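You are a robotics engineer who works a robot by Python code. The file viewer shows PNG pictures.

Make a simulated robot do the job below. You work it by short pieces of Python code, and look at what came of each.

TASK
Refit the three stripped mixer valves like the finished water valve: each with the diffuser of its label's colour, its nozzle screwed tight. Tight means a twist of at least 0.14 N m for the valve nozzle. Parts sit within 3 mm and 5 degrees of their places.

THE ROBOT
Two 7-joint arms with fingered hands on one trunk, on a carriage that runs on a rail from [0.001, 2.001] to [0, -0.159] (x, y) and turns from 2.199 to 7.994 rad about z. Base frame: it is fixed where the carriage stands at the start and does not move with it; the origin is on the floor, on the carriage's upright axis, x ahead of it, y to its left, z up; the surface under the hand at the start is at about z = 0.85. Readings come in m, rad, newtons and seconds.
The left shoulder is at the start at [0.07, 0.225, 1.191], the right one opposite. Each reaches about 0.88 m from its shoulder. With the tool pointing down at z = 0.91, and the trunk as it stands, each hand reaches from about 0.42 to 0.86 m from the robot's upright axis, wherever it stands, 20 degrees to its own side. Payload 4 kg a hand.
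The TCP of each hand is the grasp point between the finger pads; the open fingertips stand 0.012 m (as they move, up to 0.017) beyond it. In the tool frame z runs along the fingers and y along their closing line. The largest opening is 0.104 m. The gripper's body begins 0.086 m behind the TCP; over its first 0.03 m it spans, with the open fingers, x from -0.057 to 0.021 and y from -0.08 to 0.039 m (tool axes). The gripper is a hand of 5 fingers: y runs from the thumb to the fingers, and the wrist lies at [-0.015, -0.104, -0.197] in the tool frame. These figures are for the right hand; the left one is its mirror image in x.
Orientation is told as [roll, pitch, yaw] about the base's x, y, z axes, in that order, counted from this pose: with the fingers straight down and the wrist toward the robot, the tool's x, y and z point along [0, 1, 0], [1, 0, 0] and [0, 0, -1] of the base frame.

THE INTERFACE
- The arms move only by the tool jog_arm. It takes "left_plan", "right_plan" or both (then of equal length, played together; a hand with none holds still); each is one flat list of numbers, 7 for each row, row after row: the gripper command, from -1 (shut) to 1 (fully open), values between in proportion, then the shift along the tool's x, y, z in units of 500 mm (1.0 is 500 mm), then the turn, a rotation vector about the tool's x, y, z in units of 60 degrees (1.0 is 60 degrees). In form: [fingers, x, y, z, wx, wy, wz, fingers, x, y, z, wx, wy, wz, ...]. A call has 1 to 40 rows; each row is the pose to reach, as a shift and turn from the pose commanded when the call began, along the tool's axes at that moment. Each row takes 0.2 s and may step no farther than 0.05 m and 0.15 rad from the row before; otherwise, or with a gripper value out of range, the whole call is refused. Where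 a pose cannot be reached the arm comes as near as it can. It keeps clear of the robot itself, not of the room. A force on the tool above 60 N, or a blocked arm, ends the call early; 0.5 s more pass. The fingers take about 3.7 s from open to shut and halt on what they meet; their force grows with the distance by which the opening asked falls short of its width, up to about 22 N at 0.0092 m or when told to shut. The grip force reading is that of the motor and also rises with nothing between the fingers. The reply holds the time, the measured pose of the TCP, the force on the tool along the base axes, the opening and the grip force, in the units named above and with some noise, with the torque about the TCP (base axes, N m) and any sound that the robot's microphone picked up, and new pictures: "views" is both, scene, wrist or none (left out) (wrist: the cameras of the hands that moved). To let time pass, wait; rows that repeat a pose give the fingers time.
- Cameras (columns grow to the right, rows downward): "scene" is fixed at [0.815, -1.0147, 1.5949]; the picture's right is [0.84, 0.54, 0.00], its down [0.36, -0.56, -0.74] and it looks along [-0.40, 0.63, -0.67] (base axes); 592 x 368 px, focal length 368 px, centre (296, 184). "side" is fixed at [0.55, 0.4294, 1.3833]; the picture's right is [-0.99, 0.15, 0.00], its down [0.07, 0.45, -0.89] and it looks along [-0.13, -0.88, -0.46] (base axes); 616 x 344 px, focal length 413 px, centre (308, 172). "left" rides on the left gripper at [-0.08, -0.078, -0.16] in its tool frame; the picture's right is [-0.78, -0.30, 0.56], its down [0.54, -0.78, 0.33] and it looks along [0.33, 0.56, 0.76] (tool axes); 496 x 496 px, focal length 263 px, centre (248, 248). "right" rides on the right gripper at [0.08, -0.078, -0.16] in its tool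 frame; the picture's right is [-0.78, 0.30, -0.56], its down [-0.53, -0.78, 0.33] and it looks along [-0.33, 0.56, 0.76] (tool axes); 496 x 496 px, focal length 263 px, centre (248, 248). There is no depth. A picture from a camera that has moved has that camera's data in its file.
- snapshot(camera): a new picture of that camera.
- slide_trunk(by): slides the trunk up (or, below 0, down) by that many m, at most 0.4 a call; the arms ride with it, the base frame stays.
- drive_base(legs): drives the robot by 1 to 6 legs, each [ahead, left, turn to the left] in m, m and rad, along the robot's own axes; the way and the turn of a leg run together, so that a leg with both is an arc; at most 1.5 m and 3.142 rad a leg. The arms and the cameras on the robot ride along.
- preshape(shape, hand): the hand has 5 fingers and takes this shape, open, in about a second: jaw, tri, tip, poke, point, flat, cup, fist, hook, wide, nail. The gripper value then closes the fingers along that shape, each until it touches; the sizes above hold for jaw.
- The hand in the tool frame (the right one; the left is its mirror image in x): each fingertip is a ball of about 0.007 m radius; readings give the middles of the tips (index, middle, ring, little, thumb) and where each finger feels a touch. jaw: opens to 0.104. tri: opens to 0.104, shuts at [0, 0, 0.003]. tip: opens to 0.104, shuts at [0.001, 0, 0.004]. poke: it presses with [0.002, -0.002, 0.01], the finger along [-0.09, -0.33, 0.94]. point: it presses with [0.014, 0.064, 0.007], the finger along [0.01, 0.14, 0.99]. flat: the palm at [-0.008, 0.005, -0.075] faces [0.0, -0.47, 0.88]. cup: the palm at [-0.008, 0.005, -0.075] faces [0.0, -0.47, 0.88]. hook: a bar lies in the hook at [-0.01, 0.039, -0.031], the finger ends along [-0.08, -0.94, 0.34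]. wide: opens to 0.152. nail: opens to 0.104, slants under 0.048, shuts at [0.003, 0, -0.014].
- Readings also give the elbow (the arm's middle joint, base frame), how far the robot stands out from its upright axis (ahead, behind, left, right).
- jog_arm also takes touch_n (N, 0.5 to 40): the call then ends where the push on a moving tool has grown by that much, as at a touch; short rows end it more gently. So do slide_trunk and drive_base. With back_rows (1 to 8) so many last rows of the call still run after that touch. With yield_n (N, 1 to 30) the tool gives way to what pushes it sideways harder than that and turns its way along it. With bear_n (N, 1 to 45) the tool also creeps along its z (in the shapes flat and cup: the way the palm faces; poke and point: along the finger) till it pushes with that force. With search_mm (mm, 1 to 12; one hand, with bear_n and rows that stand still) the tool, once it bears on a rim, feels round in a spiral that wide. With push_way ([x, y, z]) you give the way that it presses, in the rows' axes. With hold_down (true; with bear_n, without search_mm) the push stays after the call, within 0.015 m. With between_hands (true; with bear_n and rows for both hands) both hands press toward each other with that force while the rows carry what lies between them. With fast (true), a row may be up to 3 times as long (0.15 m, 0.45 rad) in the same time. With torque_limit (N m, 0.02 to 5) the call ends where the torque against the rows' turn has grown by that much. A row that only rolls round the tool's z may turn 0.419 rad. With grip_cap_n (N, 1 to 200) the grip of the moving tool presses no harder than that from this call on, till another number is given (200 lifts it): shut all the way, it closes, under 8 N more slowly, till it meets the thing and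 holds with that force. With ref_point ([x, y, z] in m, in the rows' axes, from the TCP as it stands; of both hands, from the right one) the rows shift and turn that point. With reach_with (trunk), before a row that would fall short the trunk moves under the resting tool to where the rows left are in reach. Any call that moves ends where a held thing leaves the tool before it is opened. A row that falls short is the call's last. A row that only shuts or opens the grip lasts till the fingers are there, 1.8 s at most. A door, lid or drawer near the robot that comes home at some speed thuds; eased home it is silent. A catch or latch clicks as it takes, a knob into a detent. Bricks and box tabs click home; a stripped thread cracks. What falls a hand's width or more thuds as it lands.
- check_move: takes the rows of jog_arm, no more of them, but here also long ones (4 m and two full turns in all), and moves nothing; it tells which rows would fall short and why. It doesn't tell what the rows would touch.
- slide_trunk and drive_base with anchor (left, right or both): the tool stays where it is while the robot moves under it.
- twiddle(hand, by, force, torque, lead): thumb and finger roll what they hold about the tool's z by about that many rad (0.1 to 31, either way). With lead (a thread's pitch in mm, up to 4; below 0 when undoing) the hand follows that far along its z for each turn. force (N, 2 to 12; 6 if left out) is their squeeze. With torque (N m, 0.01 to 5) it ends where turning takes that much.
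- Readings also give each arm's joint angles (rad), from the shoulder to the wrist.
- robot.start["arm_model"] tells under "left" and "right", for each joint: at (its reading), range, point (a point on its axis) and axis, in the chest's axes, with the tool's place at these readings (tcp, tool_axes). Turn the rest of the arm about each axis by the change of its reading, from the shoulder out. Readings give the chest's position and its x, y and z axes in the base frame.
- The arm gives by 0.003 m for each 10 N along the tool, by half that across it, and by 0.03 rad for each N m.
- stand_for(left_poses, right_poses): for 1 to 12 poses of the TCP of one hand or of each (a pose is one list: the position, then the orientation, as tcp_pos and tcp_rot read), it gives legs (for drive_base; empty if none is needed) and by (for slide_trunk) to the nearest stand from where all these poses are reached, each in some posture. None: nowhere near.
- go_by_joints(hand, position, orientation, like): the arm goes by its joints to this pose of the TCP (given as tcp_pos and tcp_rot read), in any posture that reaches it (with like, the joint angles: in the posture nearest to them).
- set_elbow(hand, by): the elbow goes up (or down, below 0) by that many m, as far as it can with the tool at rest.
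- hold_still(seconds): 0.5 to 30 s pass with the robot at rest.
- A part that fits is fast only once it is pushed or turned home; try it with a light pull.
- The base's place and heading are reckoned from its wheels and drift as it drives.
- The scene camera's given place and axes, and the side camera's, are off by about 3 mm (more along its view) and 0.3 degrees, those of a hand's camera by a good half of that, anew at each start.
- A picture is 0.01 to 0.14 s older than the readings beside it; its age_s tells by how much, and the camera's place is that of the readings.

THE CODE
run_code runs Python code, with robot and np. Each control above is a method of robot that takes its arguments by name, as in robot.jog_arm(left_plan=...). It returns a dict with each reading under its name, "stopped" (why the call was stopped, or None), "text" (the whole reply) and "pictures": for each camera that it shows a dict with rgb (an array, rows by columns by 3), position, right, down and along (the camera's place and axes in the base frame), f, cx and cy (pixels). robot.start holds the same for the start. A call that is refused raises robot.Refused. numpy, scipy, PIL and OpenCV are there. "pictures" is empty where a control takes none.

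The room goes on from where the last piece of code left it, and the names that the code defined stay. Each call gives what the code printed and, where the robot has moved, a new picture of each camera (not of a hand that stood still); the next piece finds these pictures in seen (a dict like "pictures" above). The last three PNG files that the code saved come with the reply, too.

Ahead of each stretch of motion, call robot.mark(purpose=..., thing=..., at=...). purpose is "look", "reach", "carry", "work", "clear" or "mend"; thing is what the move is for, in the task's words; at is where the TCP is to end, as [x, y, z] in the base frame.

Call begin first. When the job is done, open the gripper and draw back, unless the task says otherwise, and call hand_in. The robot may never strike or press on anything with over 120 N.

Request:
begin()

```text
The code runs in /workdir/runs/start0.
t: 0.0
left_tcp_pos: [0.3774, -0.0573, 1.1946]
left_tcp_rot: [-0.002, -0.002, 0.0]
left_ft_force: [0.2, 0.1, -0.4]
left_wrist_torque: [0.02, 0.0, 0.01]
left_gripper_width: 0.1038
left_finger_force: 0.0
left_shape: jaw
left_fingertips: [[-0.0061, 0.0581, 0.0033], [0.0114, 0.059, 0.0034], [0.0274, 0.0602, 0.0004], [0.0425, 0.0567, -0.0194], [0.0003, -0.0589, 0.0021]]
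left_joint angles: [2.288, 0.206, -1.517, 2.0, 1.663, -1.604, 1.799]
left_elbow: [0.3221, 0.2747, 1.4156]
right_tcp_pos: [0.4128, -0.4617, 1.2269]
right_tcp_rot: [0.0, -0.001, 0.0]
right_ft_force: [-0.6, 0.3, -1.0]
right_wrist_torque: [-0.01, -0.01, 0.0]
right_gripper_width: 0.1036
right_finger_force: 0.2
right_shape: jaw
right_fingertips: [[0.0059, 0.0584, 0.0028], [-0.0117, 0.0586, 0.0043], [-0.0278, 0.0591, 0.0001], [-0.0434, 0.057, -0.0186], [0.0008, -0.0592, 0.0018]]
right_joint angles: [0.958, 1.47, -0.112, 1.894, 1.543, -1.794, 0.34]
right_elbow: [0.1123, -0.5631, 1.186]
trunk travel left (down, up): [-0.686, 0.254]
robot x, y, heading: [0.0015, 0.0027, 0.003]
stands out: [0.49, 0.228, 2.221, 0.628]
chest position: [0.0004, -0.0009, 1.1922]
chest axes: [[1.0, 0.0, 0.0], [0.0, 1.0, 0.0], [0.0, 0.0, 1.0]]
at 0 s; pictures: scene, right, left, side
```

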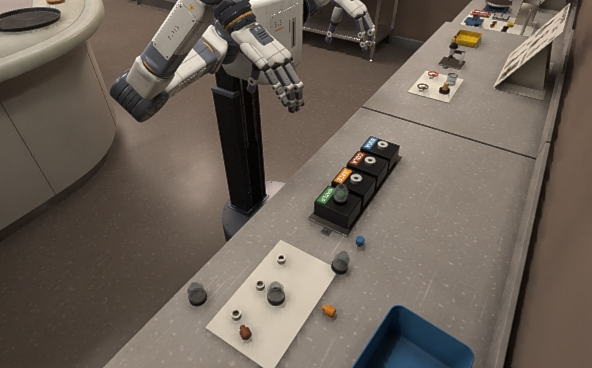

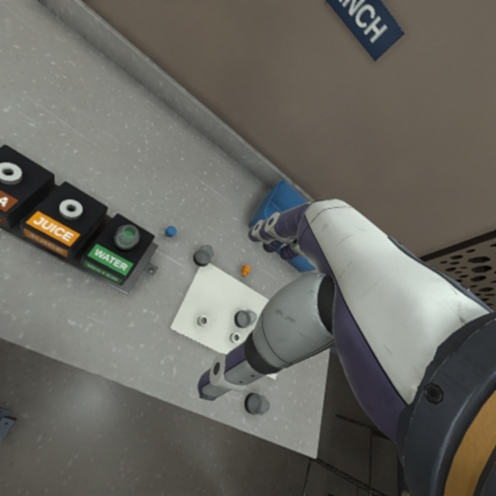

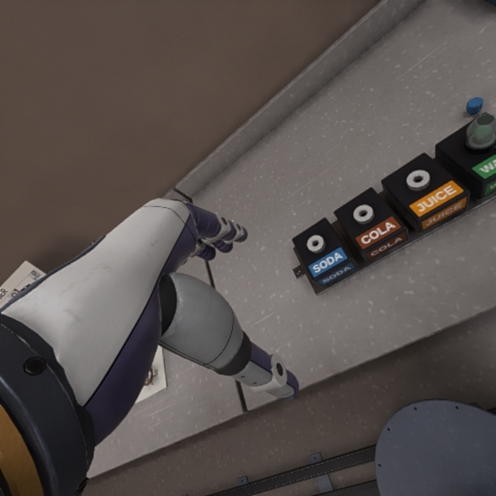

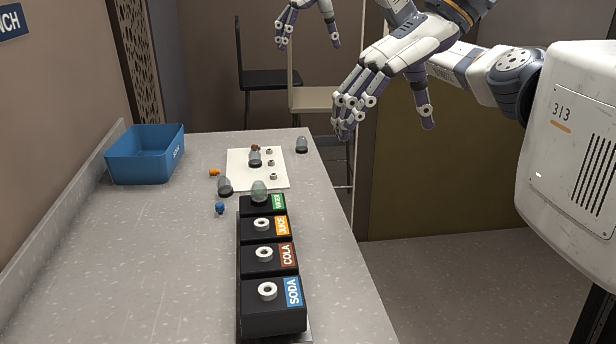

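```python
from PIL import Image
import json, os
print(robot.start.keys())
P0=robot.start['pictures']
for k,v in P0.items():
    print(k,{a:(b if a!='rgb' else b.shape) for a,b in v.items()})
def crop(p,box,s,name):
    im=Image.fromarray(np.asarray(p['rgb']).astype(np.uint8)).crop(box)
    im=im.resize((im.width*s,im.height*s),Image.BICUBIC); im.save(name); return im
crop(P0['scene'],(170,120,420,368),5,'a.png')
crop(P0['side'],(190,125,330,344),6,'b.png')
crop(P0['right'],(80,190,290,430),5,'c.png')
print(robot.start['arm_model'])
print(os.getcwd(), os.listdir('.'))
```

```text
dict_keys(['stopped', 'text', 't', 'left_tcp_pos', 'left_tcp_rot', 'left_ft_force', 'left_wrist_torque', 'left_gripper_width', 'left_finger_force', 'left_shape', 'left_fingertips', 'left_joint angles', 'left_elbow', 'right_tcp_pos', 'right_tcp_rot', 'right_ft_force', 'right_wrist_torque', 'right_gripper_width', 'right_finger_force', 'right_shape', 'right_fingertips', 'right_joint angles', 'right_elbow', 'trunk travel left (down, up)', 'robot x, y, heading', 'stands out', 'chest position', 'chest axes', 'pictures', 'arm_model'])
scene {'position': array([ 0.815 , -1.0147,  1.5949]), 'right': array([0.8442, 0.536 , 0.    ]), 'down': array([ 0.3577, -0.5634, -0.7447]), 'along': array([-0.3992,  0.6287, -0.6674]), 'f': 368.4, 'cx': 296.0, 'cy': 184.0, 'age_s': 0.077, 'rgb': (368, 592, 3)}
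right {'position': array([ 0.3357, -0.3838,  1.3859]), 'right': array([ 0.2953, -0.7761,  0.5572]), 'down': array([-0.777 , -0.5345, -0.3326]), 'along': array([ 0.5559, -0.3347, -0.7609]), 'f': 262.6, 'cx': 248.0, 'cy': 248.0, 'age_s': 0.047, 'rgb': (496, 496, 3)}
left {'position': array([ 0.3019, -0.1362,  1.3542]), 'right': array([-0.2944, -0.7773, -0.5559]), 'down': array([-0.7765,  0.5337, -0.335 ]), 'along': array([ 0.5571,  0.3331, -0.7608]), 'f': 262.6, 'cx': 248.0, 'cy': 248.0, 'age_s': 0.044, 'rgb': (496, 496, 3)}
side {'position': array([0.55  , 0.4294, 1.3833]), 'right': array([-0.9889,  0.1484,  0.    ]), 'down': array([ 0.0677,  0.4509, -0.89  ]), 'along': array([-0.1321, -0.8802, -0.4559]), 'f': 412.8, 'cx': 308.0, 'cy': 172.0, 'age_s': 0.117, 'rgb': (344, 616, 3)}
{'left': {'at': [2.28848, 0.2056, -1.51652, 2.00032, 1.6633, -1.60396, 1.79996], 'range': [[-1.15192, 2.96706], [-0.40143, 2.56563], [-2.56563, 2.56563], [0.03491, 2.51327], [-2.86234, 2.86234], [-2.00713, 2.00713], [-3.00197, 3.00197]], 'point': [[0.07, 0.155, 0.0], [0.07, 0.225, 0.0], [0.1452, 0.2458, 0.0657], [0.3231, 0.2748, 0.2224], [0.317, 0.1707, 0.2244], [0.2734, -0.0412, 0.2006], [0.3065, -0.0412, 0.1567]], 'axis': [[0.0, -1.0, 0.0], [-0.6576, 0.0, 0.7534], [-0.7375, -0.2041, -0.6438], [0.665, -0.0532, -0.745], [0.2001, 0.9737, 0.1091], [-0.7779, 0.2256, -0.5865], [-0.602, 0.0002, 0.7985]], 'slides': [False, False, False, False, False, False, False], 'tcp': [0.3779, -0.0563, 0.0034], 'tool_axes': [[-0.0012, 1.0, -0.0012], [1.0, 0.0012, 0.0002], [0.0002, -0.0012, -1.0]]}, 'right': {'at': [0.95871, 1.47009, -0.111, 1.89368, 1.54305, -1.79385, 0.34086], 'range': [[-1.15192, 2.96706], [-0.40143, 2.56563], [-2.56563, 2.56563], [0.03491, 2.51327], [-2.86234, 2.86234], [-2.00713, 2.00713], [-3.00197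, 3.00197]], 'point': [[0.07, -0.155, 0.0], [0.07, -0.225, 0.0], [0.0784, -0.3265, -0.0059], [0.1112, -0.5631, -0.0046], [0.1785, -0.5485, 0.0737], [0.3092, -0.4775, 0.2325], [0.3423, -0.4775, 0.1886]], 'axis': [[0.0, -1.0, 0.0], [-0.5746, 0.0, -0.8184], [0.0823, -0.9949, -0.0578], [-0.7456, -0.0999, 0.6588], [0.601, 0.3262, 0.7297], [0.267, -0.9424, 0.2013], [0.6017, -0.0002, -0.7987]], 'slides': [False, False, False, False, False, False, False], 'tcp': [0.4137, -0.4625, 0.0353], 'tool_axes': [[0.0, 1.0, -0.0002], [1.0, 0.0, -0.0001], [-0.0001, -0.0002, -1.0]]}}
/workdir/runs/start0 ['now.json', '.link', '.new', 'a.png', '.mark', 'c.png', '.shown', 'printed.txt', 'pics', 'b.png']
at 0 s; pictures: a.png, b.png, c.png
```

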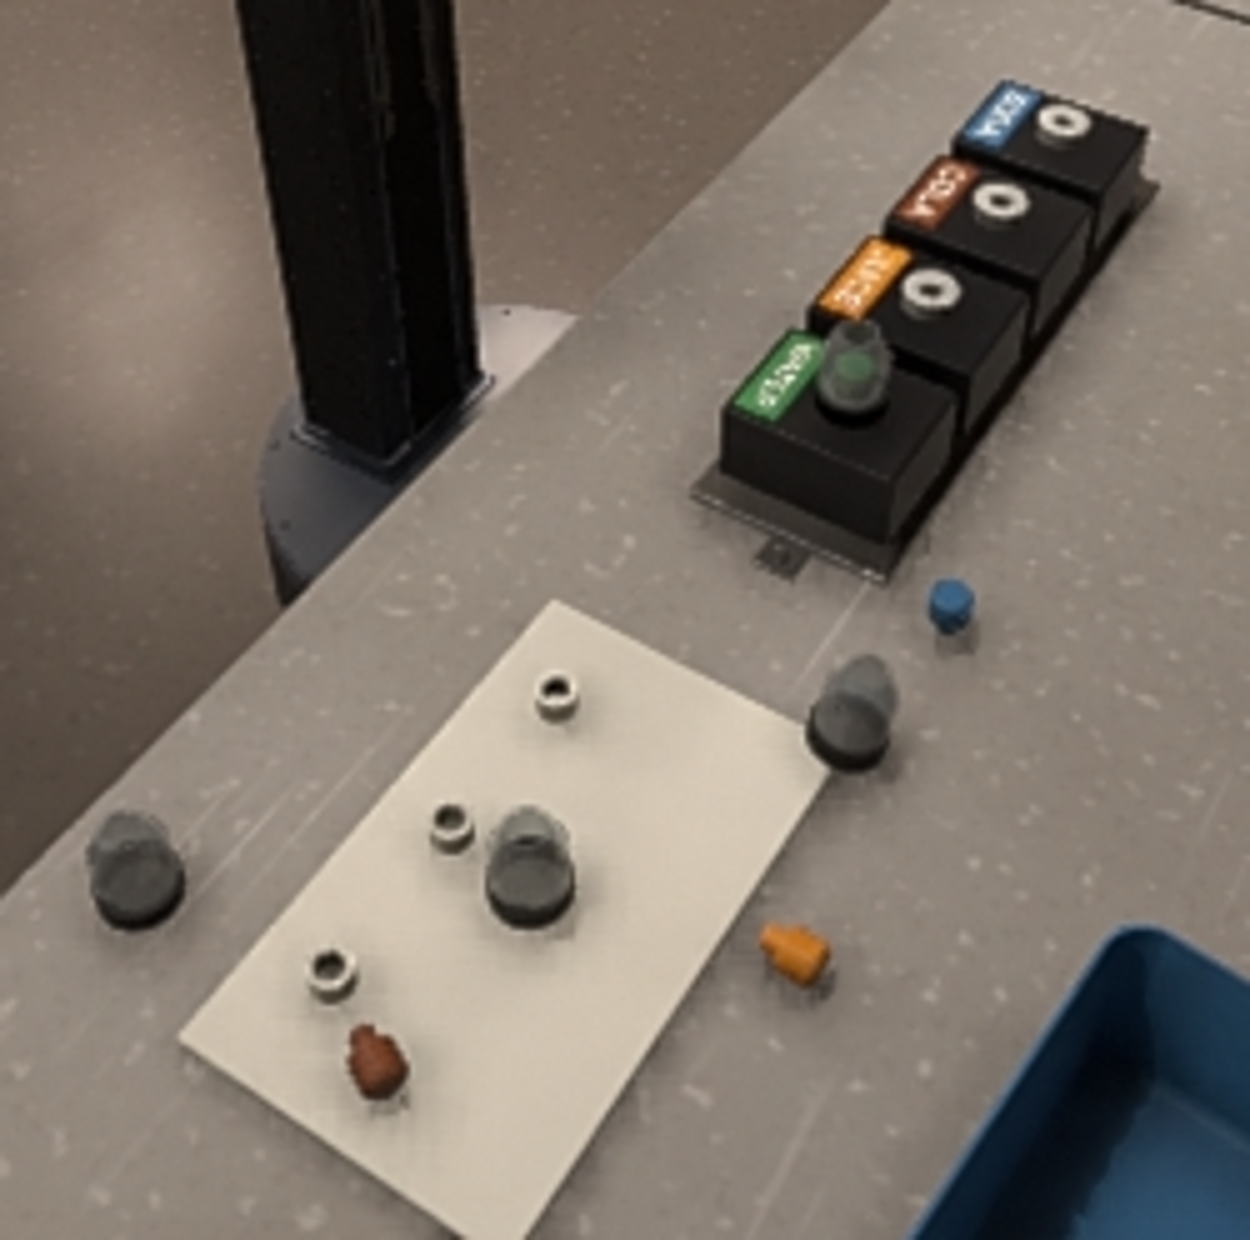

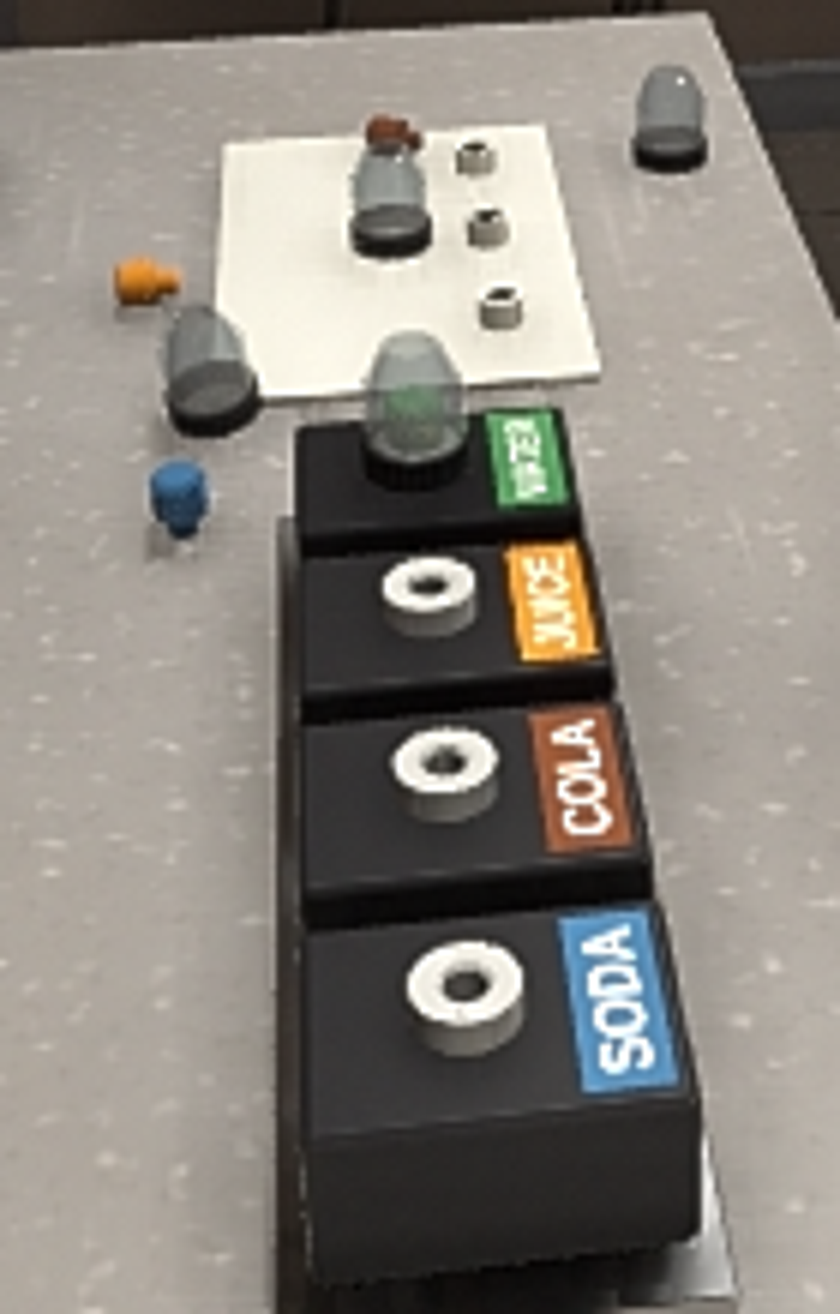

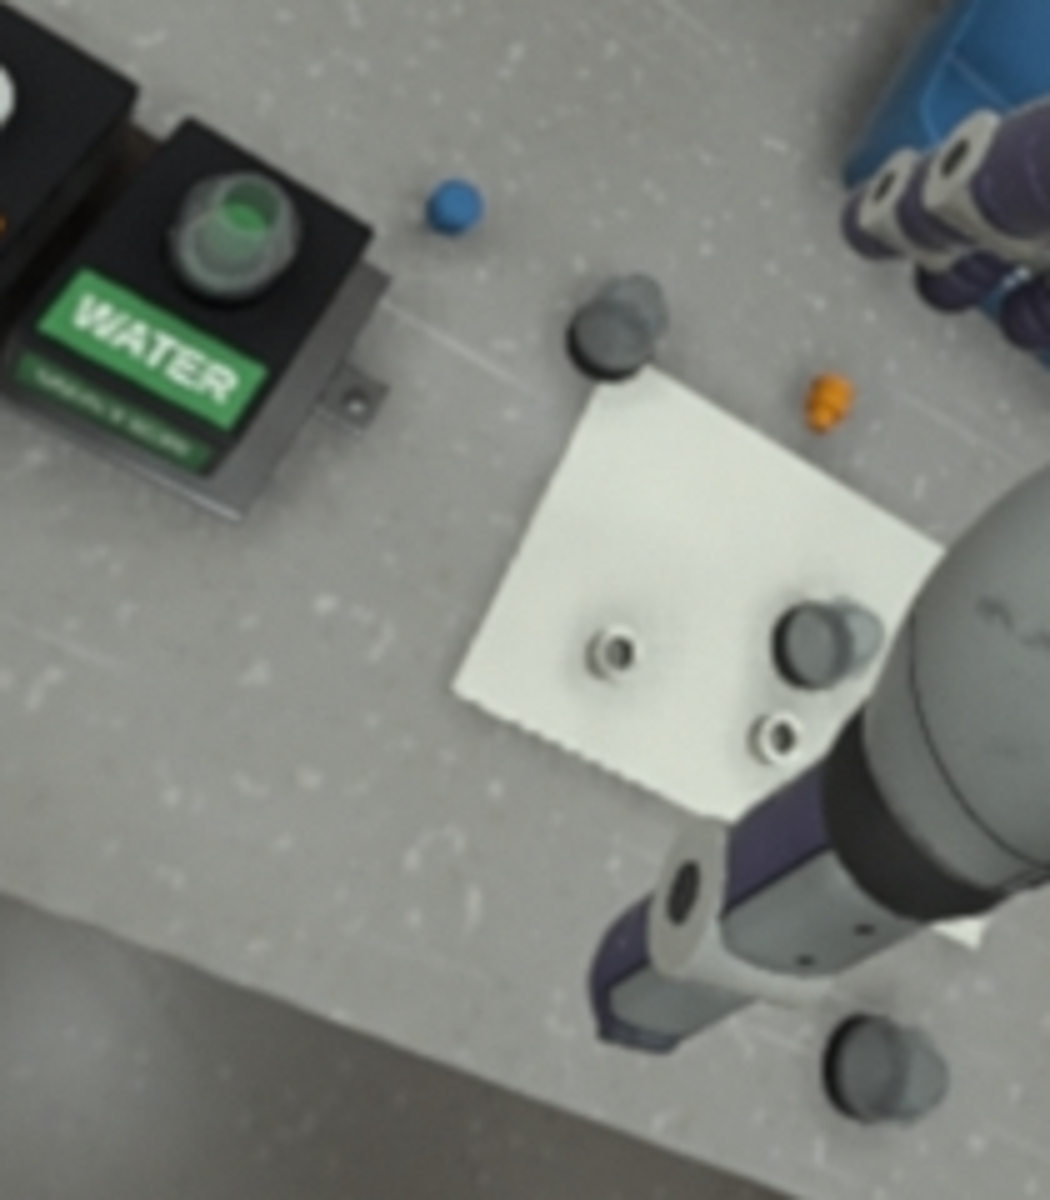

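```python
import time
r=robot.snapshot(camera='scene')
print(r.keys()); print(r['text'])
def snap(cam,n=8):
    ps=[robot.snapshot(camera=cam)['pictures'][cam] for i in range(n)]
    p=dict(ps[-1]); p['rgb']=np.mean([q['rgb'].astype(float) for q in ps],0)
    for k in ['position','right','down','along']:
        p[k]=np.mean([q[k] for q in ps],0)
    p['sd']=np.std([q['rgb'].astype(float) for q in ps],0).mean()
    p['psd']=np.std([q['position'] for q in ps],0)
    return p
t=time.time()
A={c:snap(c,10) for c in ['scene','side','left','right']}
print(time.time()-t,[(c,A[c]['sd'],A[c]['psd']) for c in A])
from PIL import ImageDraw
def crop(p,box,s,name=None,pts=None,gamma=1.0,grid=None,lines=None):
    a=np.clip(np.asarray(p['rgb']).astype(float)/255,0,1)**gamma*255
    im=Image.fromarray(a.round().astype(np.uint8)).crop(box)
    im=im.resize((im.width*s,im.height*s),Image.BICUBIC)
    d=ImageDraw.Draw(im)
    if grid:
        for u in range((box[0]//grid+1)*grid,box[2],grid):
            d.line([((u-box[0])*s,0),((u-box[0])*s,8)],fill=(255,255,0)); d.text(((u-box[0])*s+2,8),str(u),fill=(255,255,0))
        for v in range((box[1]//grid+1)*grid,box[3],grid):
            d.line([(0,(v-box[1])*s),(8,(v-box[1])*s)],fill=(255,255,0)); d.text((10,(v-box[1])*s-5),str(v),fill=(255,255,0))
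    if pts is not None:
        for (u,v) in pts:
            x,y=(u-box[0])*s,(v-box[1])*s
            d.ellipse([x-1.5,y-1.5,x+1.5,y+1.5],fill=(255,0,255))
    if lines is not None:
        for L in lines:
            d.line([((u-box[0])*s,(v-box[1])*s) for u,v in L],fill=(0,255,255))
    if name: im.save(name)
    return im
def tile(ims,name,cols=None):
    cols=cols or len(ims)
    w=max(i.width for i in ims);h=max(i.height for i in ims)
    rows=(len(ims)+cols-1)//cols
    o=Image.new('RGB',(w*cols,h*rows))
    for k,i in enumerate(ims): o.paste(i,((k%cols)*w,(k//cols)*h))
    o.save(name)
crop(A['scene'],(300,125,410,285),8,'a.png',grid=10,gamma=0.8)
crop(A['side'],(200,130,320,230),10,'b.png',grid=10,gamma=0.8)
crop(A['scene'],(180,245,350,350),8,'c.png',grid=10,gamma=0.8)
```

```text
dict_keys(['stopped', 'text', 'taken', 'pictures'])
taken
13.278737306594849 [('scene', np.float64(0.7063846722407332), array([2.22044605e-16, 2.22044605e-16, 2.22044605e-16])), ('side', np.float64(0.7303004137773088), array([1.11022302e-16, 1.11022302e-16, 0.00000000e+00])), ('left', np.float64(4.382013118214366), array([5.55111512e-17, 2.77555756e-17, 2.22044605e-16])), ('right', np.float64(5.258060083560944), array([5.55111512e-17, 0.00000000e+00, 2.22044605e-16]))]
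at 0 s; pictures: a.png, b.png, c.png
```

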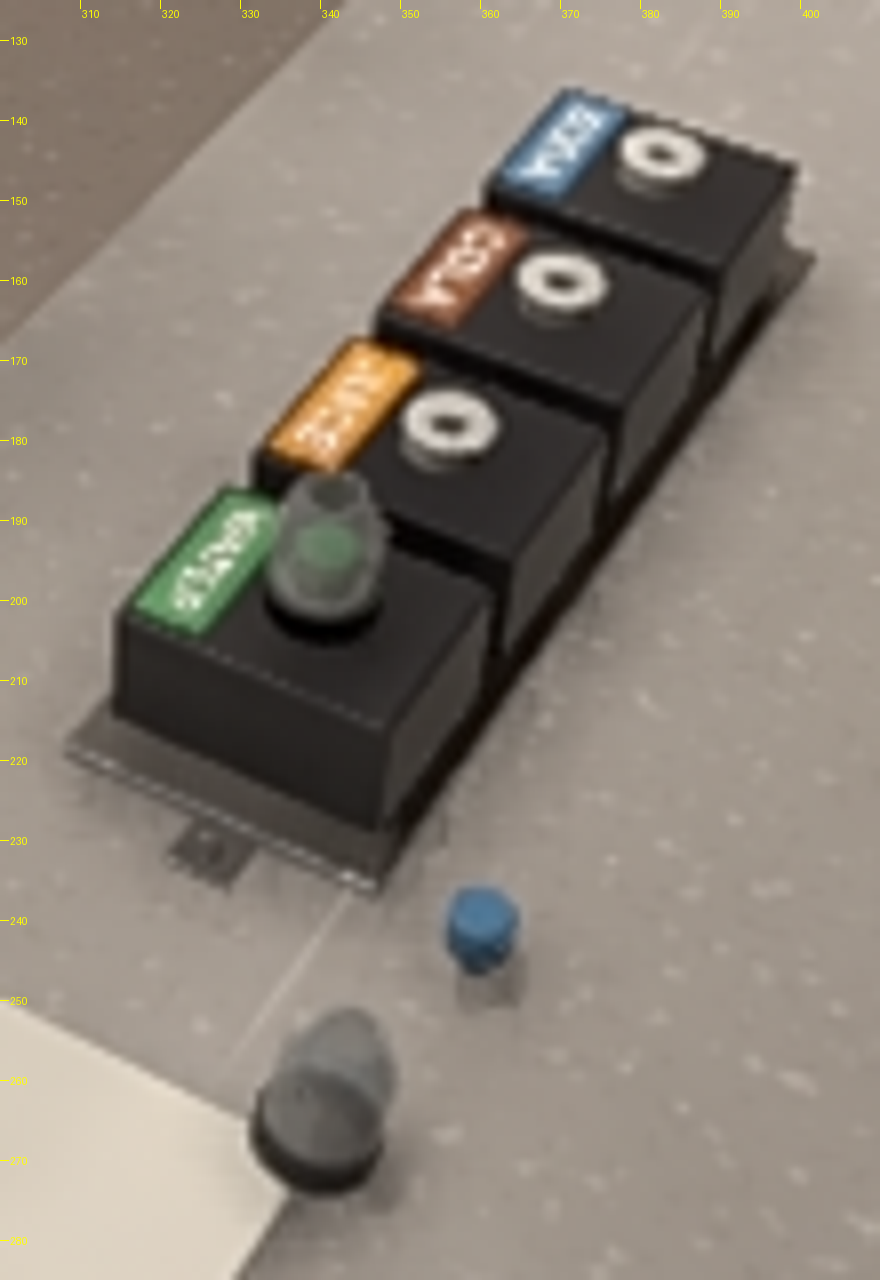

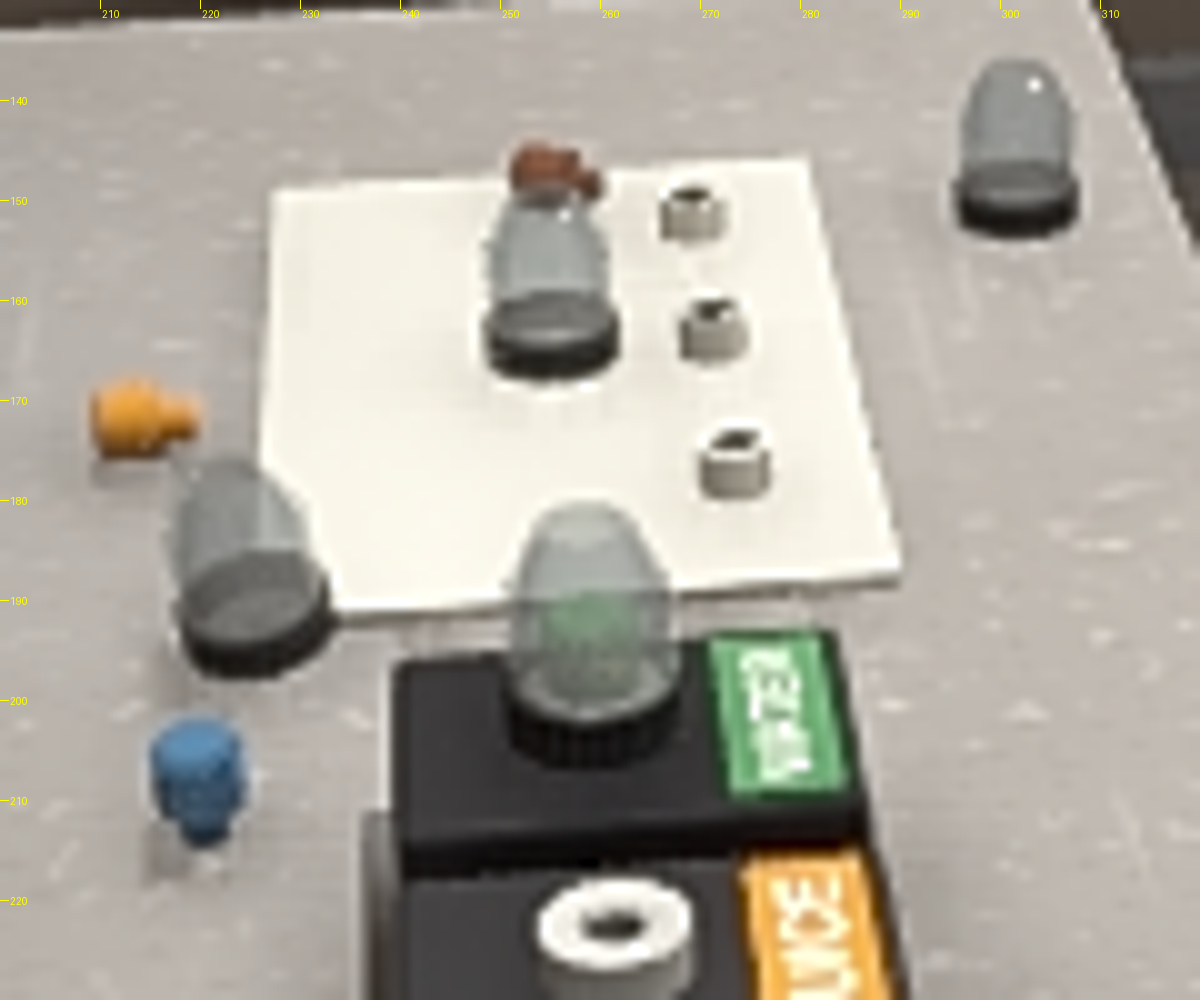

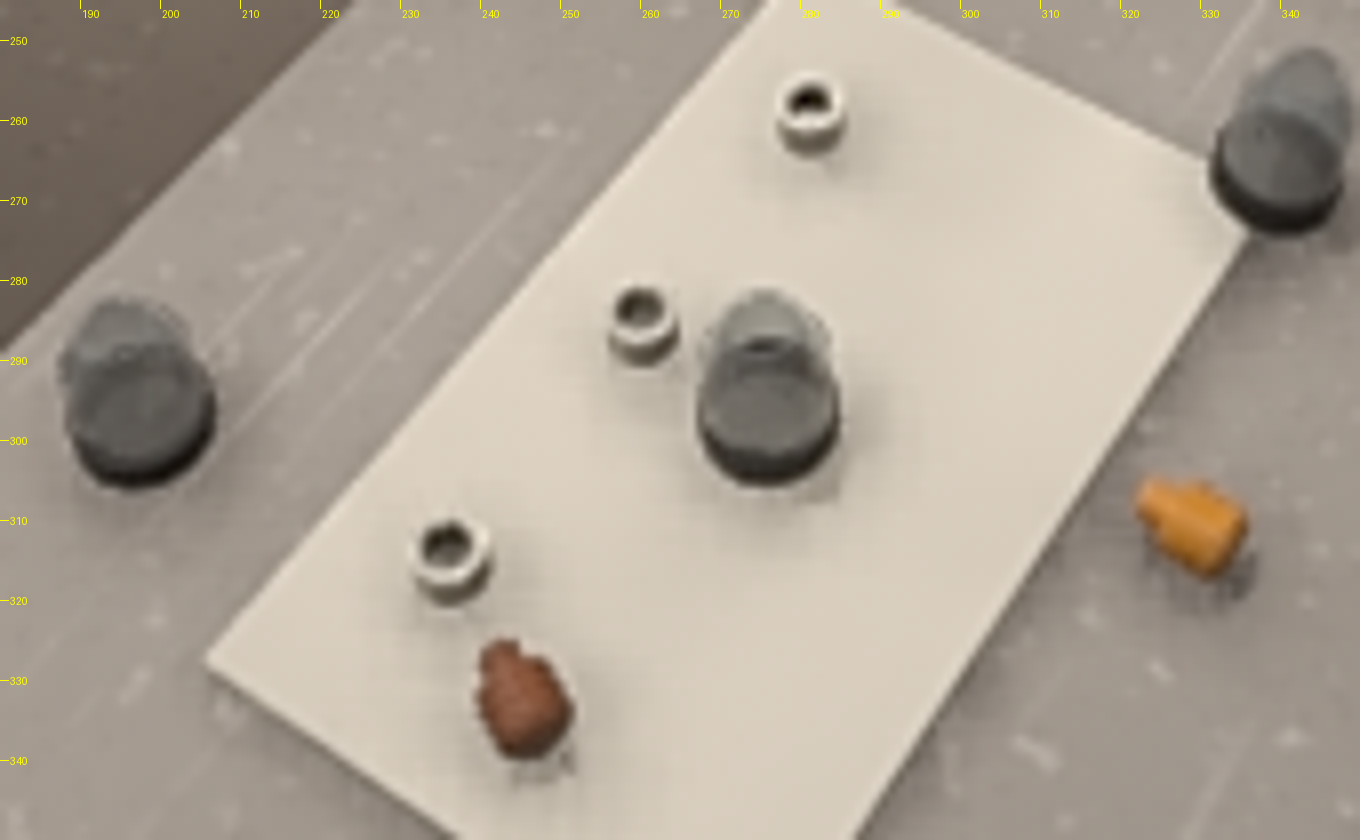

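```python
crop(A['side'],(225,205,325,344),8,'a.png',grid=10,gamma=0.8)
crop(A['left'],(285,90,496,300),6,'b.png',grid=10,gamma=0.8)
crop(A['right'],(0,140,280,430),5,'c.png',grid=10,gamma=0.8)
```

```text
at 0 s; pictures: a.png, b.png, c.png
```

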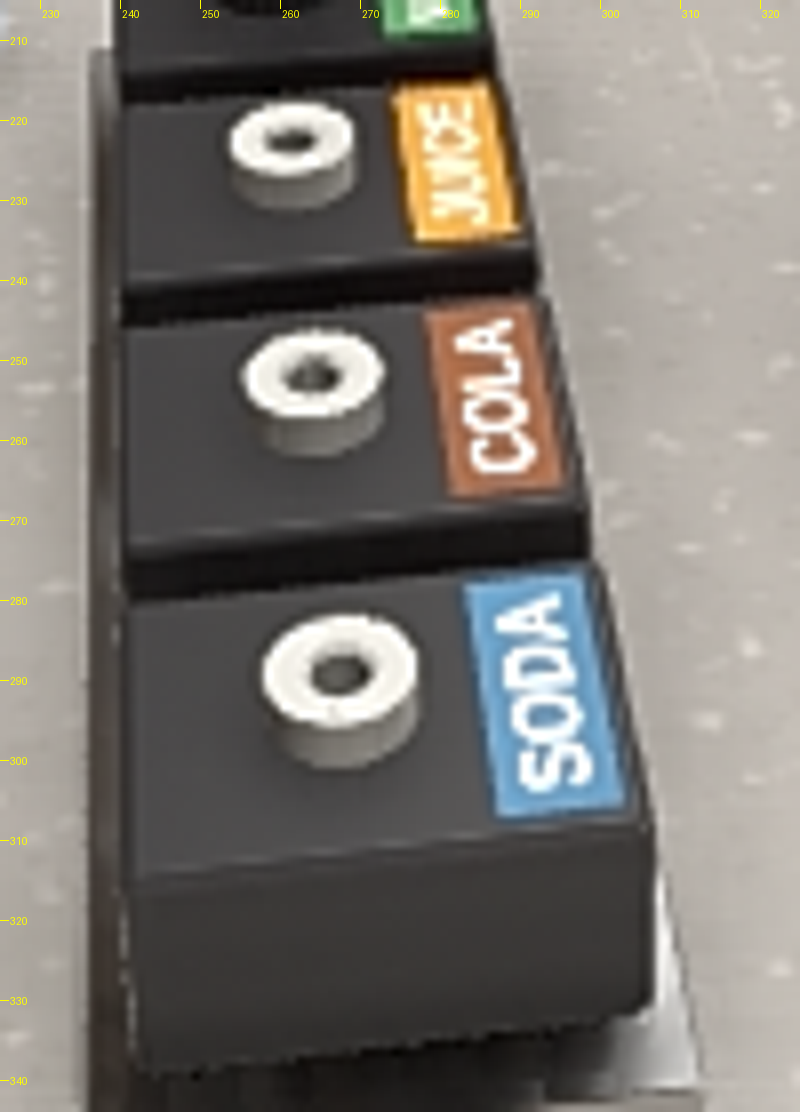

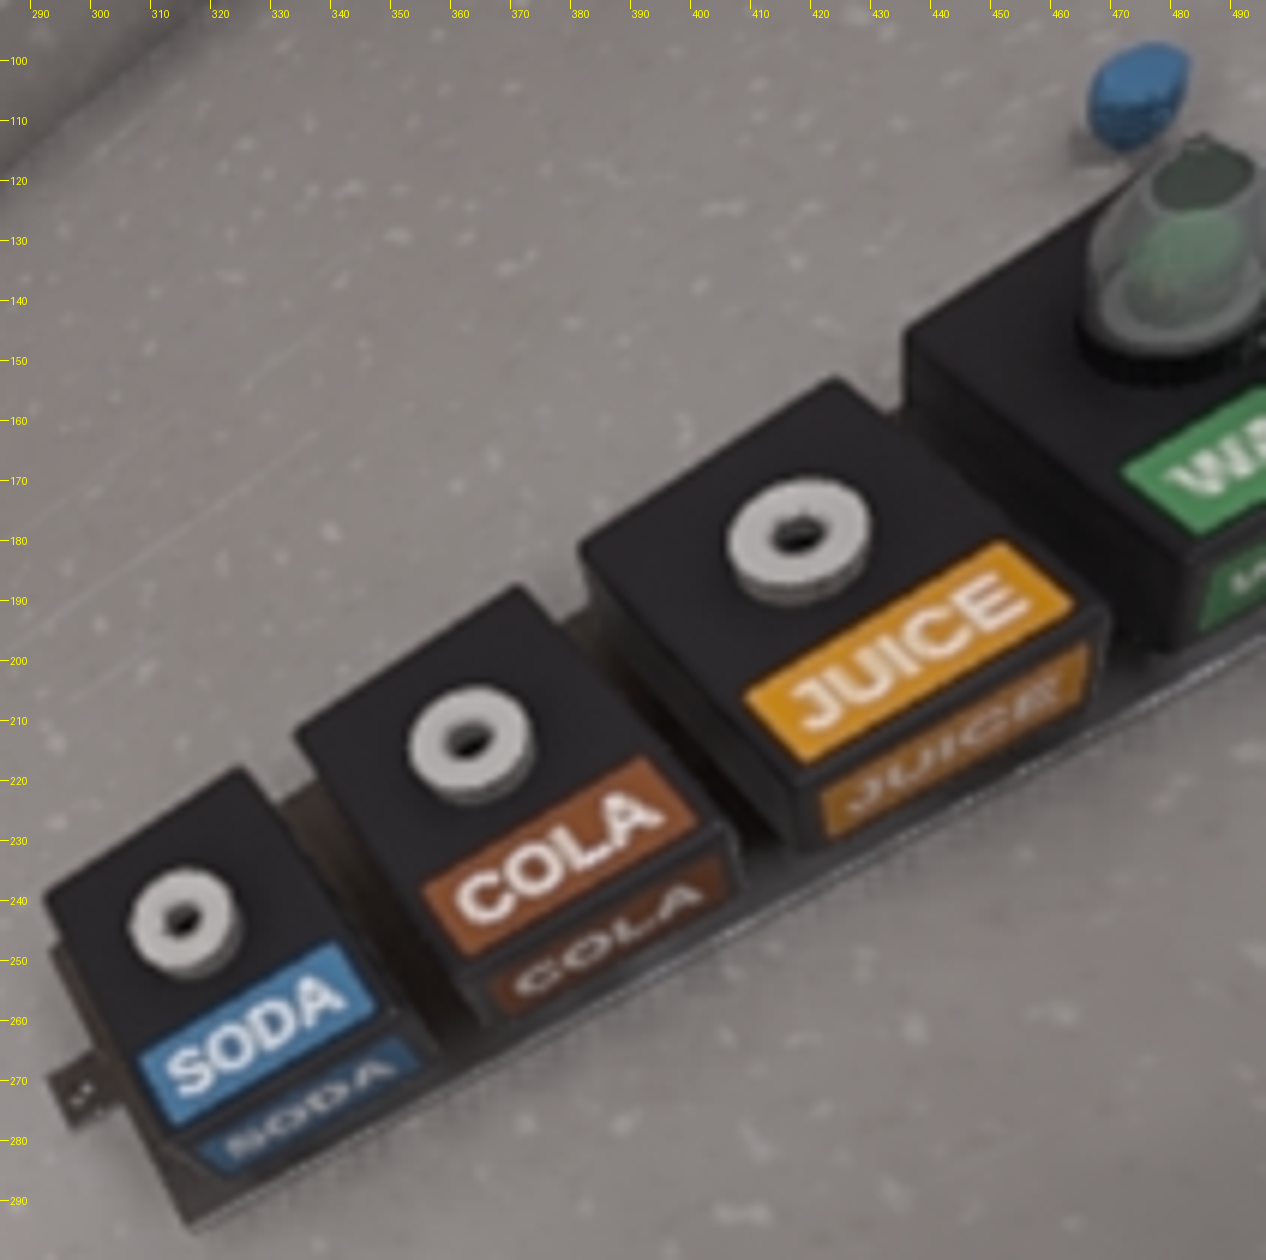

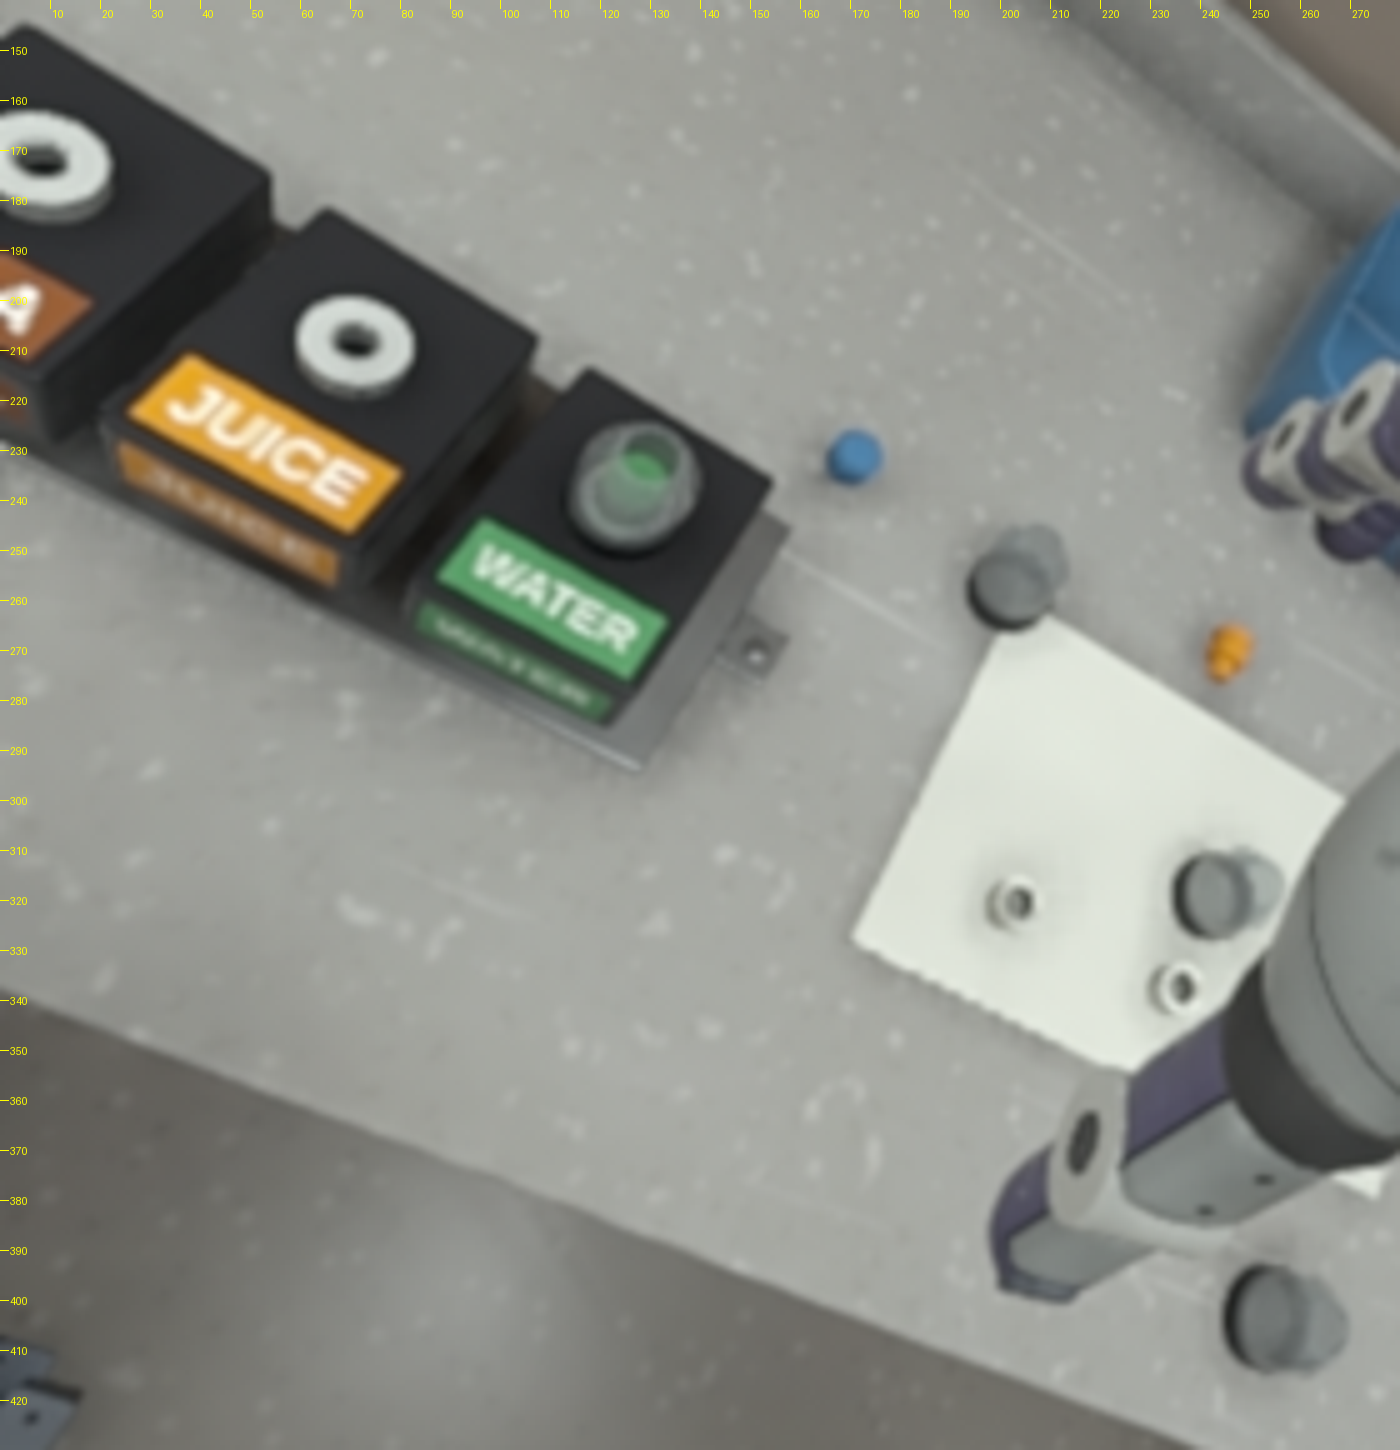

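```python
from scipy.spatial.transform import Rotation as Rot, Slerp
from scipy.optimize import least_squares
np.set_printoptions(precision=4,suppress=True,linewidth=160)
def camR(p):
    M=np.array([p['right'],p['down'],p['along']]).T
    U,S,Vt=np.linalg.svd(M); return U@Vt
def proj(p,X):
    X=np.asarray(X,float); q=(X-p['position'])@camR(p)
    return np.stack([p['cx']+p['f']*q[...,0]/q[...,2],p['cy']+p['f']*q[...,1]/q[...,2]],-1)
def ray(p,uv):
    d=camR(p)@np.array([(uv[0]-p['cx'])/p['f'],(uv[1]-p['cy'])/p['f'],1]); return d/np.linalg.norm(d)
def onz(p,uv,z):
    d=ray(p,uv); return p['position']+d*(z-p['position'][2])/d[2]
def tri(obs):
    M=np.zeros((3,3));b=np.zeros(3)
    for p,uv in obs:
        d=ray(p,uv);Q=np.eye(3)-np.outer(d,d);M+=Q;b+=Q@p['position']
    X=np.linalg.solve(M,b); return X,[proj(p,X)-uv for p,uv in obs]
def adj(p,e):
    q=dict(p);R=camR(p);q['position']=p['position']+R@e[:3];R=R@Rot.from_rotvec(e[3:]).as_matrix()
    q['right'],q['down'],q['along']=R.T; return q
def c(o,s): return lambda x,y:(o[0]+x/s,o[1]+y/s)
s1=c((300,125),8); s2=c((180,245),8); d1=c((200,130),10); d2=c((225,205),8); l1=c((285,90),6); r1=c((0,140),5); s0=c((170,120),5)
OBS={
'soda':{'scene':s1(662,153.5),'side':d2(340.5,671),'left':l1(183,919.5)},
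'cola':{'scene':s1(562,280.5),'side':d2(313.5,374),'left':l1(470,740.5),'right':r1(42,160)},
'juice':{'scene':s1(450.5,423.5),'side':d2(292,139),'left':l1(799,534),'right':r1(356,340)},
'ring1':{'scene':s2(811,101),'side':d1(736,438),'right':r1(1019,902)},
'ring2':{'scene':s2(641,309),'side':d1(713,306),'right':r1(1182,988)},
'ring3':{'scene':s2(448,546),'side':d1(691,192)},
'mat1':{'scene':s0(554,598),'side':d1(902,568),'right':r1(851,937)},
'mat2':{'scene':s2(204,658),'side':d1(807,158),'right':r1(1378,1198)},
'blue':{'scene':s1(482,912),'side':d1(196,746),'left':l1(1141,72),'right':r1(858,454)},
'wl1':{'scene':s1(134,606),'side':d1(823,636),'right':r1(631,682)},
'wl2':{'scene':s1(198,635),'side':d1(708,640),'right':r1(668,622)},
'wl3':{'side':d1(850,790),'right':r1(436,577),'left':l1(1199,535),'scene':s1(228,487)},
'wl4':{'side':d1(729,798),'right':r1(485,517),'left':l1(1120,469)},
'jl1':{'side':d2(486,80),'right':r1(355,535),'left':l1(1076,604),'scene':s1(266,448)},
'jl2':{'side':d2(391,85),'right':r1(403,472),'left':l1(1002,539)},
'jl3':{'side':d2(520,235),'right':r1(127,413),'left':l1(806,765),'scene':s1(356,337)},
'jl4':{'side':d2(414,243),'right':r1(189,352),'left':l1(743,697),'scene':s1(421,361)},
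'cl1':{'side':d2(529,303),'left':l1(697,821),'scene':s1(393,304)},
'cl2':{'side':d2(423,310),'left':l1(641,755),'right':r1(95,301),'scene':s1(456,328)},
'cl3':{'side':d2(566,488),'left':l1(469,957),'scene':s1(470,208)},
'cl4':{'side':d2(450,498),'left':l1(420,888)},
'sl1':{'side':d2(580,571),'left':l1(377,1006),'scene':s1(497,179)},
'sl2':{'side':d2(463,583),'left':l1(334,939),'scene':s1(557,201)},
'sl3':{'side':d2(626,805),'left':l1(175,1128),'scene':s1(569,89)},
'sl4':{'side':d2(496,818),'left':l1(137,1056),'scene':s1(629,109)},
'wtop':{'scene':s1(334,491),'left':l1(1203,175),'right':r1(651,458),'side':d1(588,524)},
'screw':{'scene':s1(209,848),'right':r1(755,650)},
}
names=list(OBS);cams=['scene','side','left','right']
X0={n:tri([(A[k],uv) for k,uv in OBS[n].items()])[0] for n in names}
def res(x):
    E=x[:24].reshape(4,6);X=x[24:].reshape(-1,3);C={k:adj(A[k],E[i]) for i,k in enumerate(cams)}
    r=[]
    for n,P in zip(names,X):
        for k,uv in OBS[n].items(): r+=list((proj(C[k],P)-uv)/0.3)
    for i,k in enumerate(cams):
        sg=np.array([.003,.003,.005,.005,.005,.005])*(1 if i<2 else .55)
        r+=list(E[i]/sg)
    return np.array(r)
sol=least_squares(res,np.r_[np.zeros(24),np.ravel([X0[n] for n in names])],loss='soft_l1')
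E=dict(zip(cams,sol.x[:24].reshape(4,6)));X=dict(zip(names,sol.x[24:].reshape(-1,3)))
print(E); C={k:adj(A[k],E[k]) for k in cams}
for n in names: print(n,X0[n],X[n],{k:(proj(C[k],X[n])-uv).round(1) for k,uv in OBS[n].items()})
```

```text
{'scene': array([ 0.0005,  0.0002, -0.0004, -0.001 , -0.0001, -0.0044]), 'side': array([-0.0007,  0.0008,  0.0015,  0.0045, -0.0005,  0.0001]), 'left': array([ 0.0008,  0.0004, -0.0004, -0.001 ,  0.0002,  0.0013]), 'right': array([ 0.0001, -0.0007, -0.0019,  0.0006, -0.0002,  0.0015])}
soda [ 0.5403 -0.0755  0.919 ] [ 0.54   -0.0768  0.9199] {'scene': array([-0.,  0.]), 'side': array([0., 0.]), 'left': array([-0., -0.])}
cola [ 0.5402 -0.1716  0.9185] [ 0.5399 -0.1719  0.9201] {'scene': array([-0.1, -0.1]), 'side': array([0.2, 0.1]), 'left': array([-0.1, -0.1]), 'right': array([ 0.1, -0. ])}
juice [ 0.5405 -0.2667  0.9185] [ 0.5403 -0.2668  0.92  ] {'scene': array([-0. , -0.2]), 'side': array([0.1, 0.1]), 'left': array([-0.3, -0.1]), 'right': array([0.1, 0.3])}
ring1 [ 0.4944 -0.5746  0.8671] [ 0.4955 -0.5752  0.8691] {'scene': array([-0. , -0.1]), 'side': array([-0.1,  0.1]), 'right': array([0.1, 0.1])}
ring2 [ 0.4945 -0.6603  0.8669] [ 0.4957 -0.661   0.869 ] {'scene': array([-0., -0.]), 'side': array([-0.1,  0.1]), 'right': array([0., 0.])}
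ring3 [ 0.4938 -0.7444  0.8646] [ 0.496  -0.7465  0.8684] {'scene': array([0.1, 0. ]), 'side': array([ 0.1, -0.1])}
mat1 [ 0.4553 -0.5201  0.8534] [ 0.4564 -0.5207  0.8554] {'scene': array([ 0.1, -0.1]), 'side': array([-0.1,  0.1]), 'right': array([0. , 0.2])}
mat2 [ 0.4548 -0.8001  0.8524] [ 0.4563 -0.8007  0.8549] {'scene': array([-0.1,  0. ]), 'side': array([-0.1, -0.2]), 'right': array([-0.2, -0. ])}
blue [ 0.6327 -0.4245  0.8735] [ 0.6328 -0.4247  0.8749] {'scene': array([0.1, 0. ]), 'side': array([ 0.2, -0. ]), 'left': array([0. , 0.1]), 'right': array([ 0.2, -0.2])}
wl1 [ 0.4868 -0.396   0.9067] [ 0.4876 -0.3968  0.9085] {'scene': array([-0.3,  0.2]), 'side': array([-0.3, -0.2]), 'right': array([-0.3, -0.1])}
wl2 [ 0.5122 -0.3961  0.9072] [ 0.5128 -0.3965  0.9091] {'scene': array([0.1, 0. ]), 'side': array([0.3, 0.1]), 'right': array([ 0.1, -0.1])}
wl3 [ 0.4873 -0.3281  0.9083] [ 0.4875 -0.3284  0.9095] {'side': array([-0. , -0.3]), 'right': array([-0.1,  0.1]), 'left': array([-0. ,  0.1]), 'scene': array([0.4, 0.2])}
wl4 [ 0.5144 -0.3297  0.9057] [ 0.5134 -0.329   0.9091] {'side': array([ 0.1, -0.2]), 'right': array([0.1, 0.2]), 'left': array([-0.3,  0.1])}
jl1 [ 0.4879 -0.3018  0.908 ] [ 0.4881 -0.3016  0.9088] {'side': array([0.2, 0.7]), 'right': array([-0.1, -0.4]), 'left': array([ 0.6, -0.1]), 'scene': array([ 0.4, -0. ])}
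jl2 [ 0.5138 -0.3015  0.908 ] [ 0.513  -0.3007  0.9108] {'side': array([0.3, 0.4]), 'right': array([-0.1, -0.1]), 'left': array([ 0.1, -0.3])}
jl3 [ 0.4871 -0.2325  0.9088] [ 0.4872 -0.2331  0.9096] {'side': array([ 0. , -0.1]), 'right': array([-0.1,  0.1]), 'left': array([-0.1, -0.1]), 'scene': array([-0.1,  0.5])}
jl4 [ 0.513  -0.2323  0.9091] [ 0.513  -0.2328  0.9101] {'side': array([ 0. , -0.1]), 'right': array([-0.1,  0.2]), 'left': array([-0.4, -0.2]), 'scene': array([-0.2,  0.4])}
cl1 [ 0.4885 -0.204   0.9084] [ 0.4884 -0.2051  0.9095] {'side': array([-0.1,  0.1]), 'left': array([0.1, 0. ]), 'scene': array([-0. , -0.2])}
cl2 [ 0.5137 -0.2051  0.9079] [ 0.5133 -0.2052  0.9096] {'side': array([-0.1,  0.3]), 'left': array([ 0.1, -0.1]), 'right': array([ 0. , -0.1]), 'scene': array([-0.3, -0.4])}
cl3 [ 0.4877 -0.1366  0.9091] [ 0.4876 -0.1382  0.9094] {'side': array([-0. , -0.1]), 'left': array([-0.2,  0.1]), 'scene': array([-0.2,  0.4])}
cl4 [ 0.5138 -0.1373  0.9077] [ 0.5131 -0.1382  0.9095] {'side': array([-0.1, -0. ]), 'left': array([0. , 0.1])}
sl1 [ 0.4882 -0.1099  0.9079] [ 0.4882 -0.1109  0.9093] {'side': array([-0.1,  0. ]), 'left': array([0.3, 0.1]), 'scene': array([ 0.3, -0.3])}
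sl2 [ 0.5134 -0.11    0.9076] [ 0.513  -0.1108  0.9093] {'side': array([-0.2,  0. ]), 'left': array([0.3, 0.1]), 'scene': array([ 0.2, -0.5])}
sl3 [ 0.4874 -0.0412  0.9093] [ 0.4873 -0.0427  0.9099] {'side': array([ 0.2, -0. ]), 'left': array([-0.1, -0.2]), 'scene': array([0. , 0.2])}
sl4 [ 0.5133 -0.0412  0.9097] [ 0.513  -0.0426  0.9106] {'side': array([-0.1, -0. ]), 'left': array([-0. ,  0.1]), 'scene': array([-0.1,  0. ])}
wtop [ 0.5399 -0.3621  0.9591] [ 0.54   -0.3622  0.9602] {'scene': array([-0., -0.]), 'left': array([0.2, 0.5]), 'right': array([ 0.1, -0.3]), 'side': array([-0.2, -0.1])}
screw [ 0.5392 -0.433   0.8563] [ 0.5402 -0.4321  0.8548] {'scene': array([ 0., -0.]), 'right': array([0., 0.])}
at 0 s; pictures: none, as the robot has not moved
```

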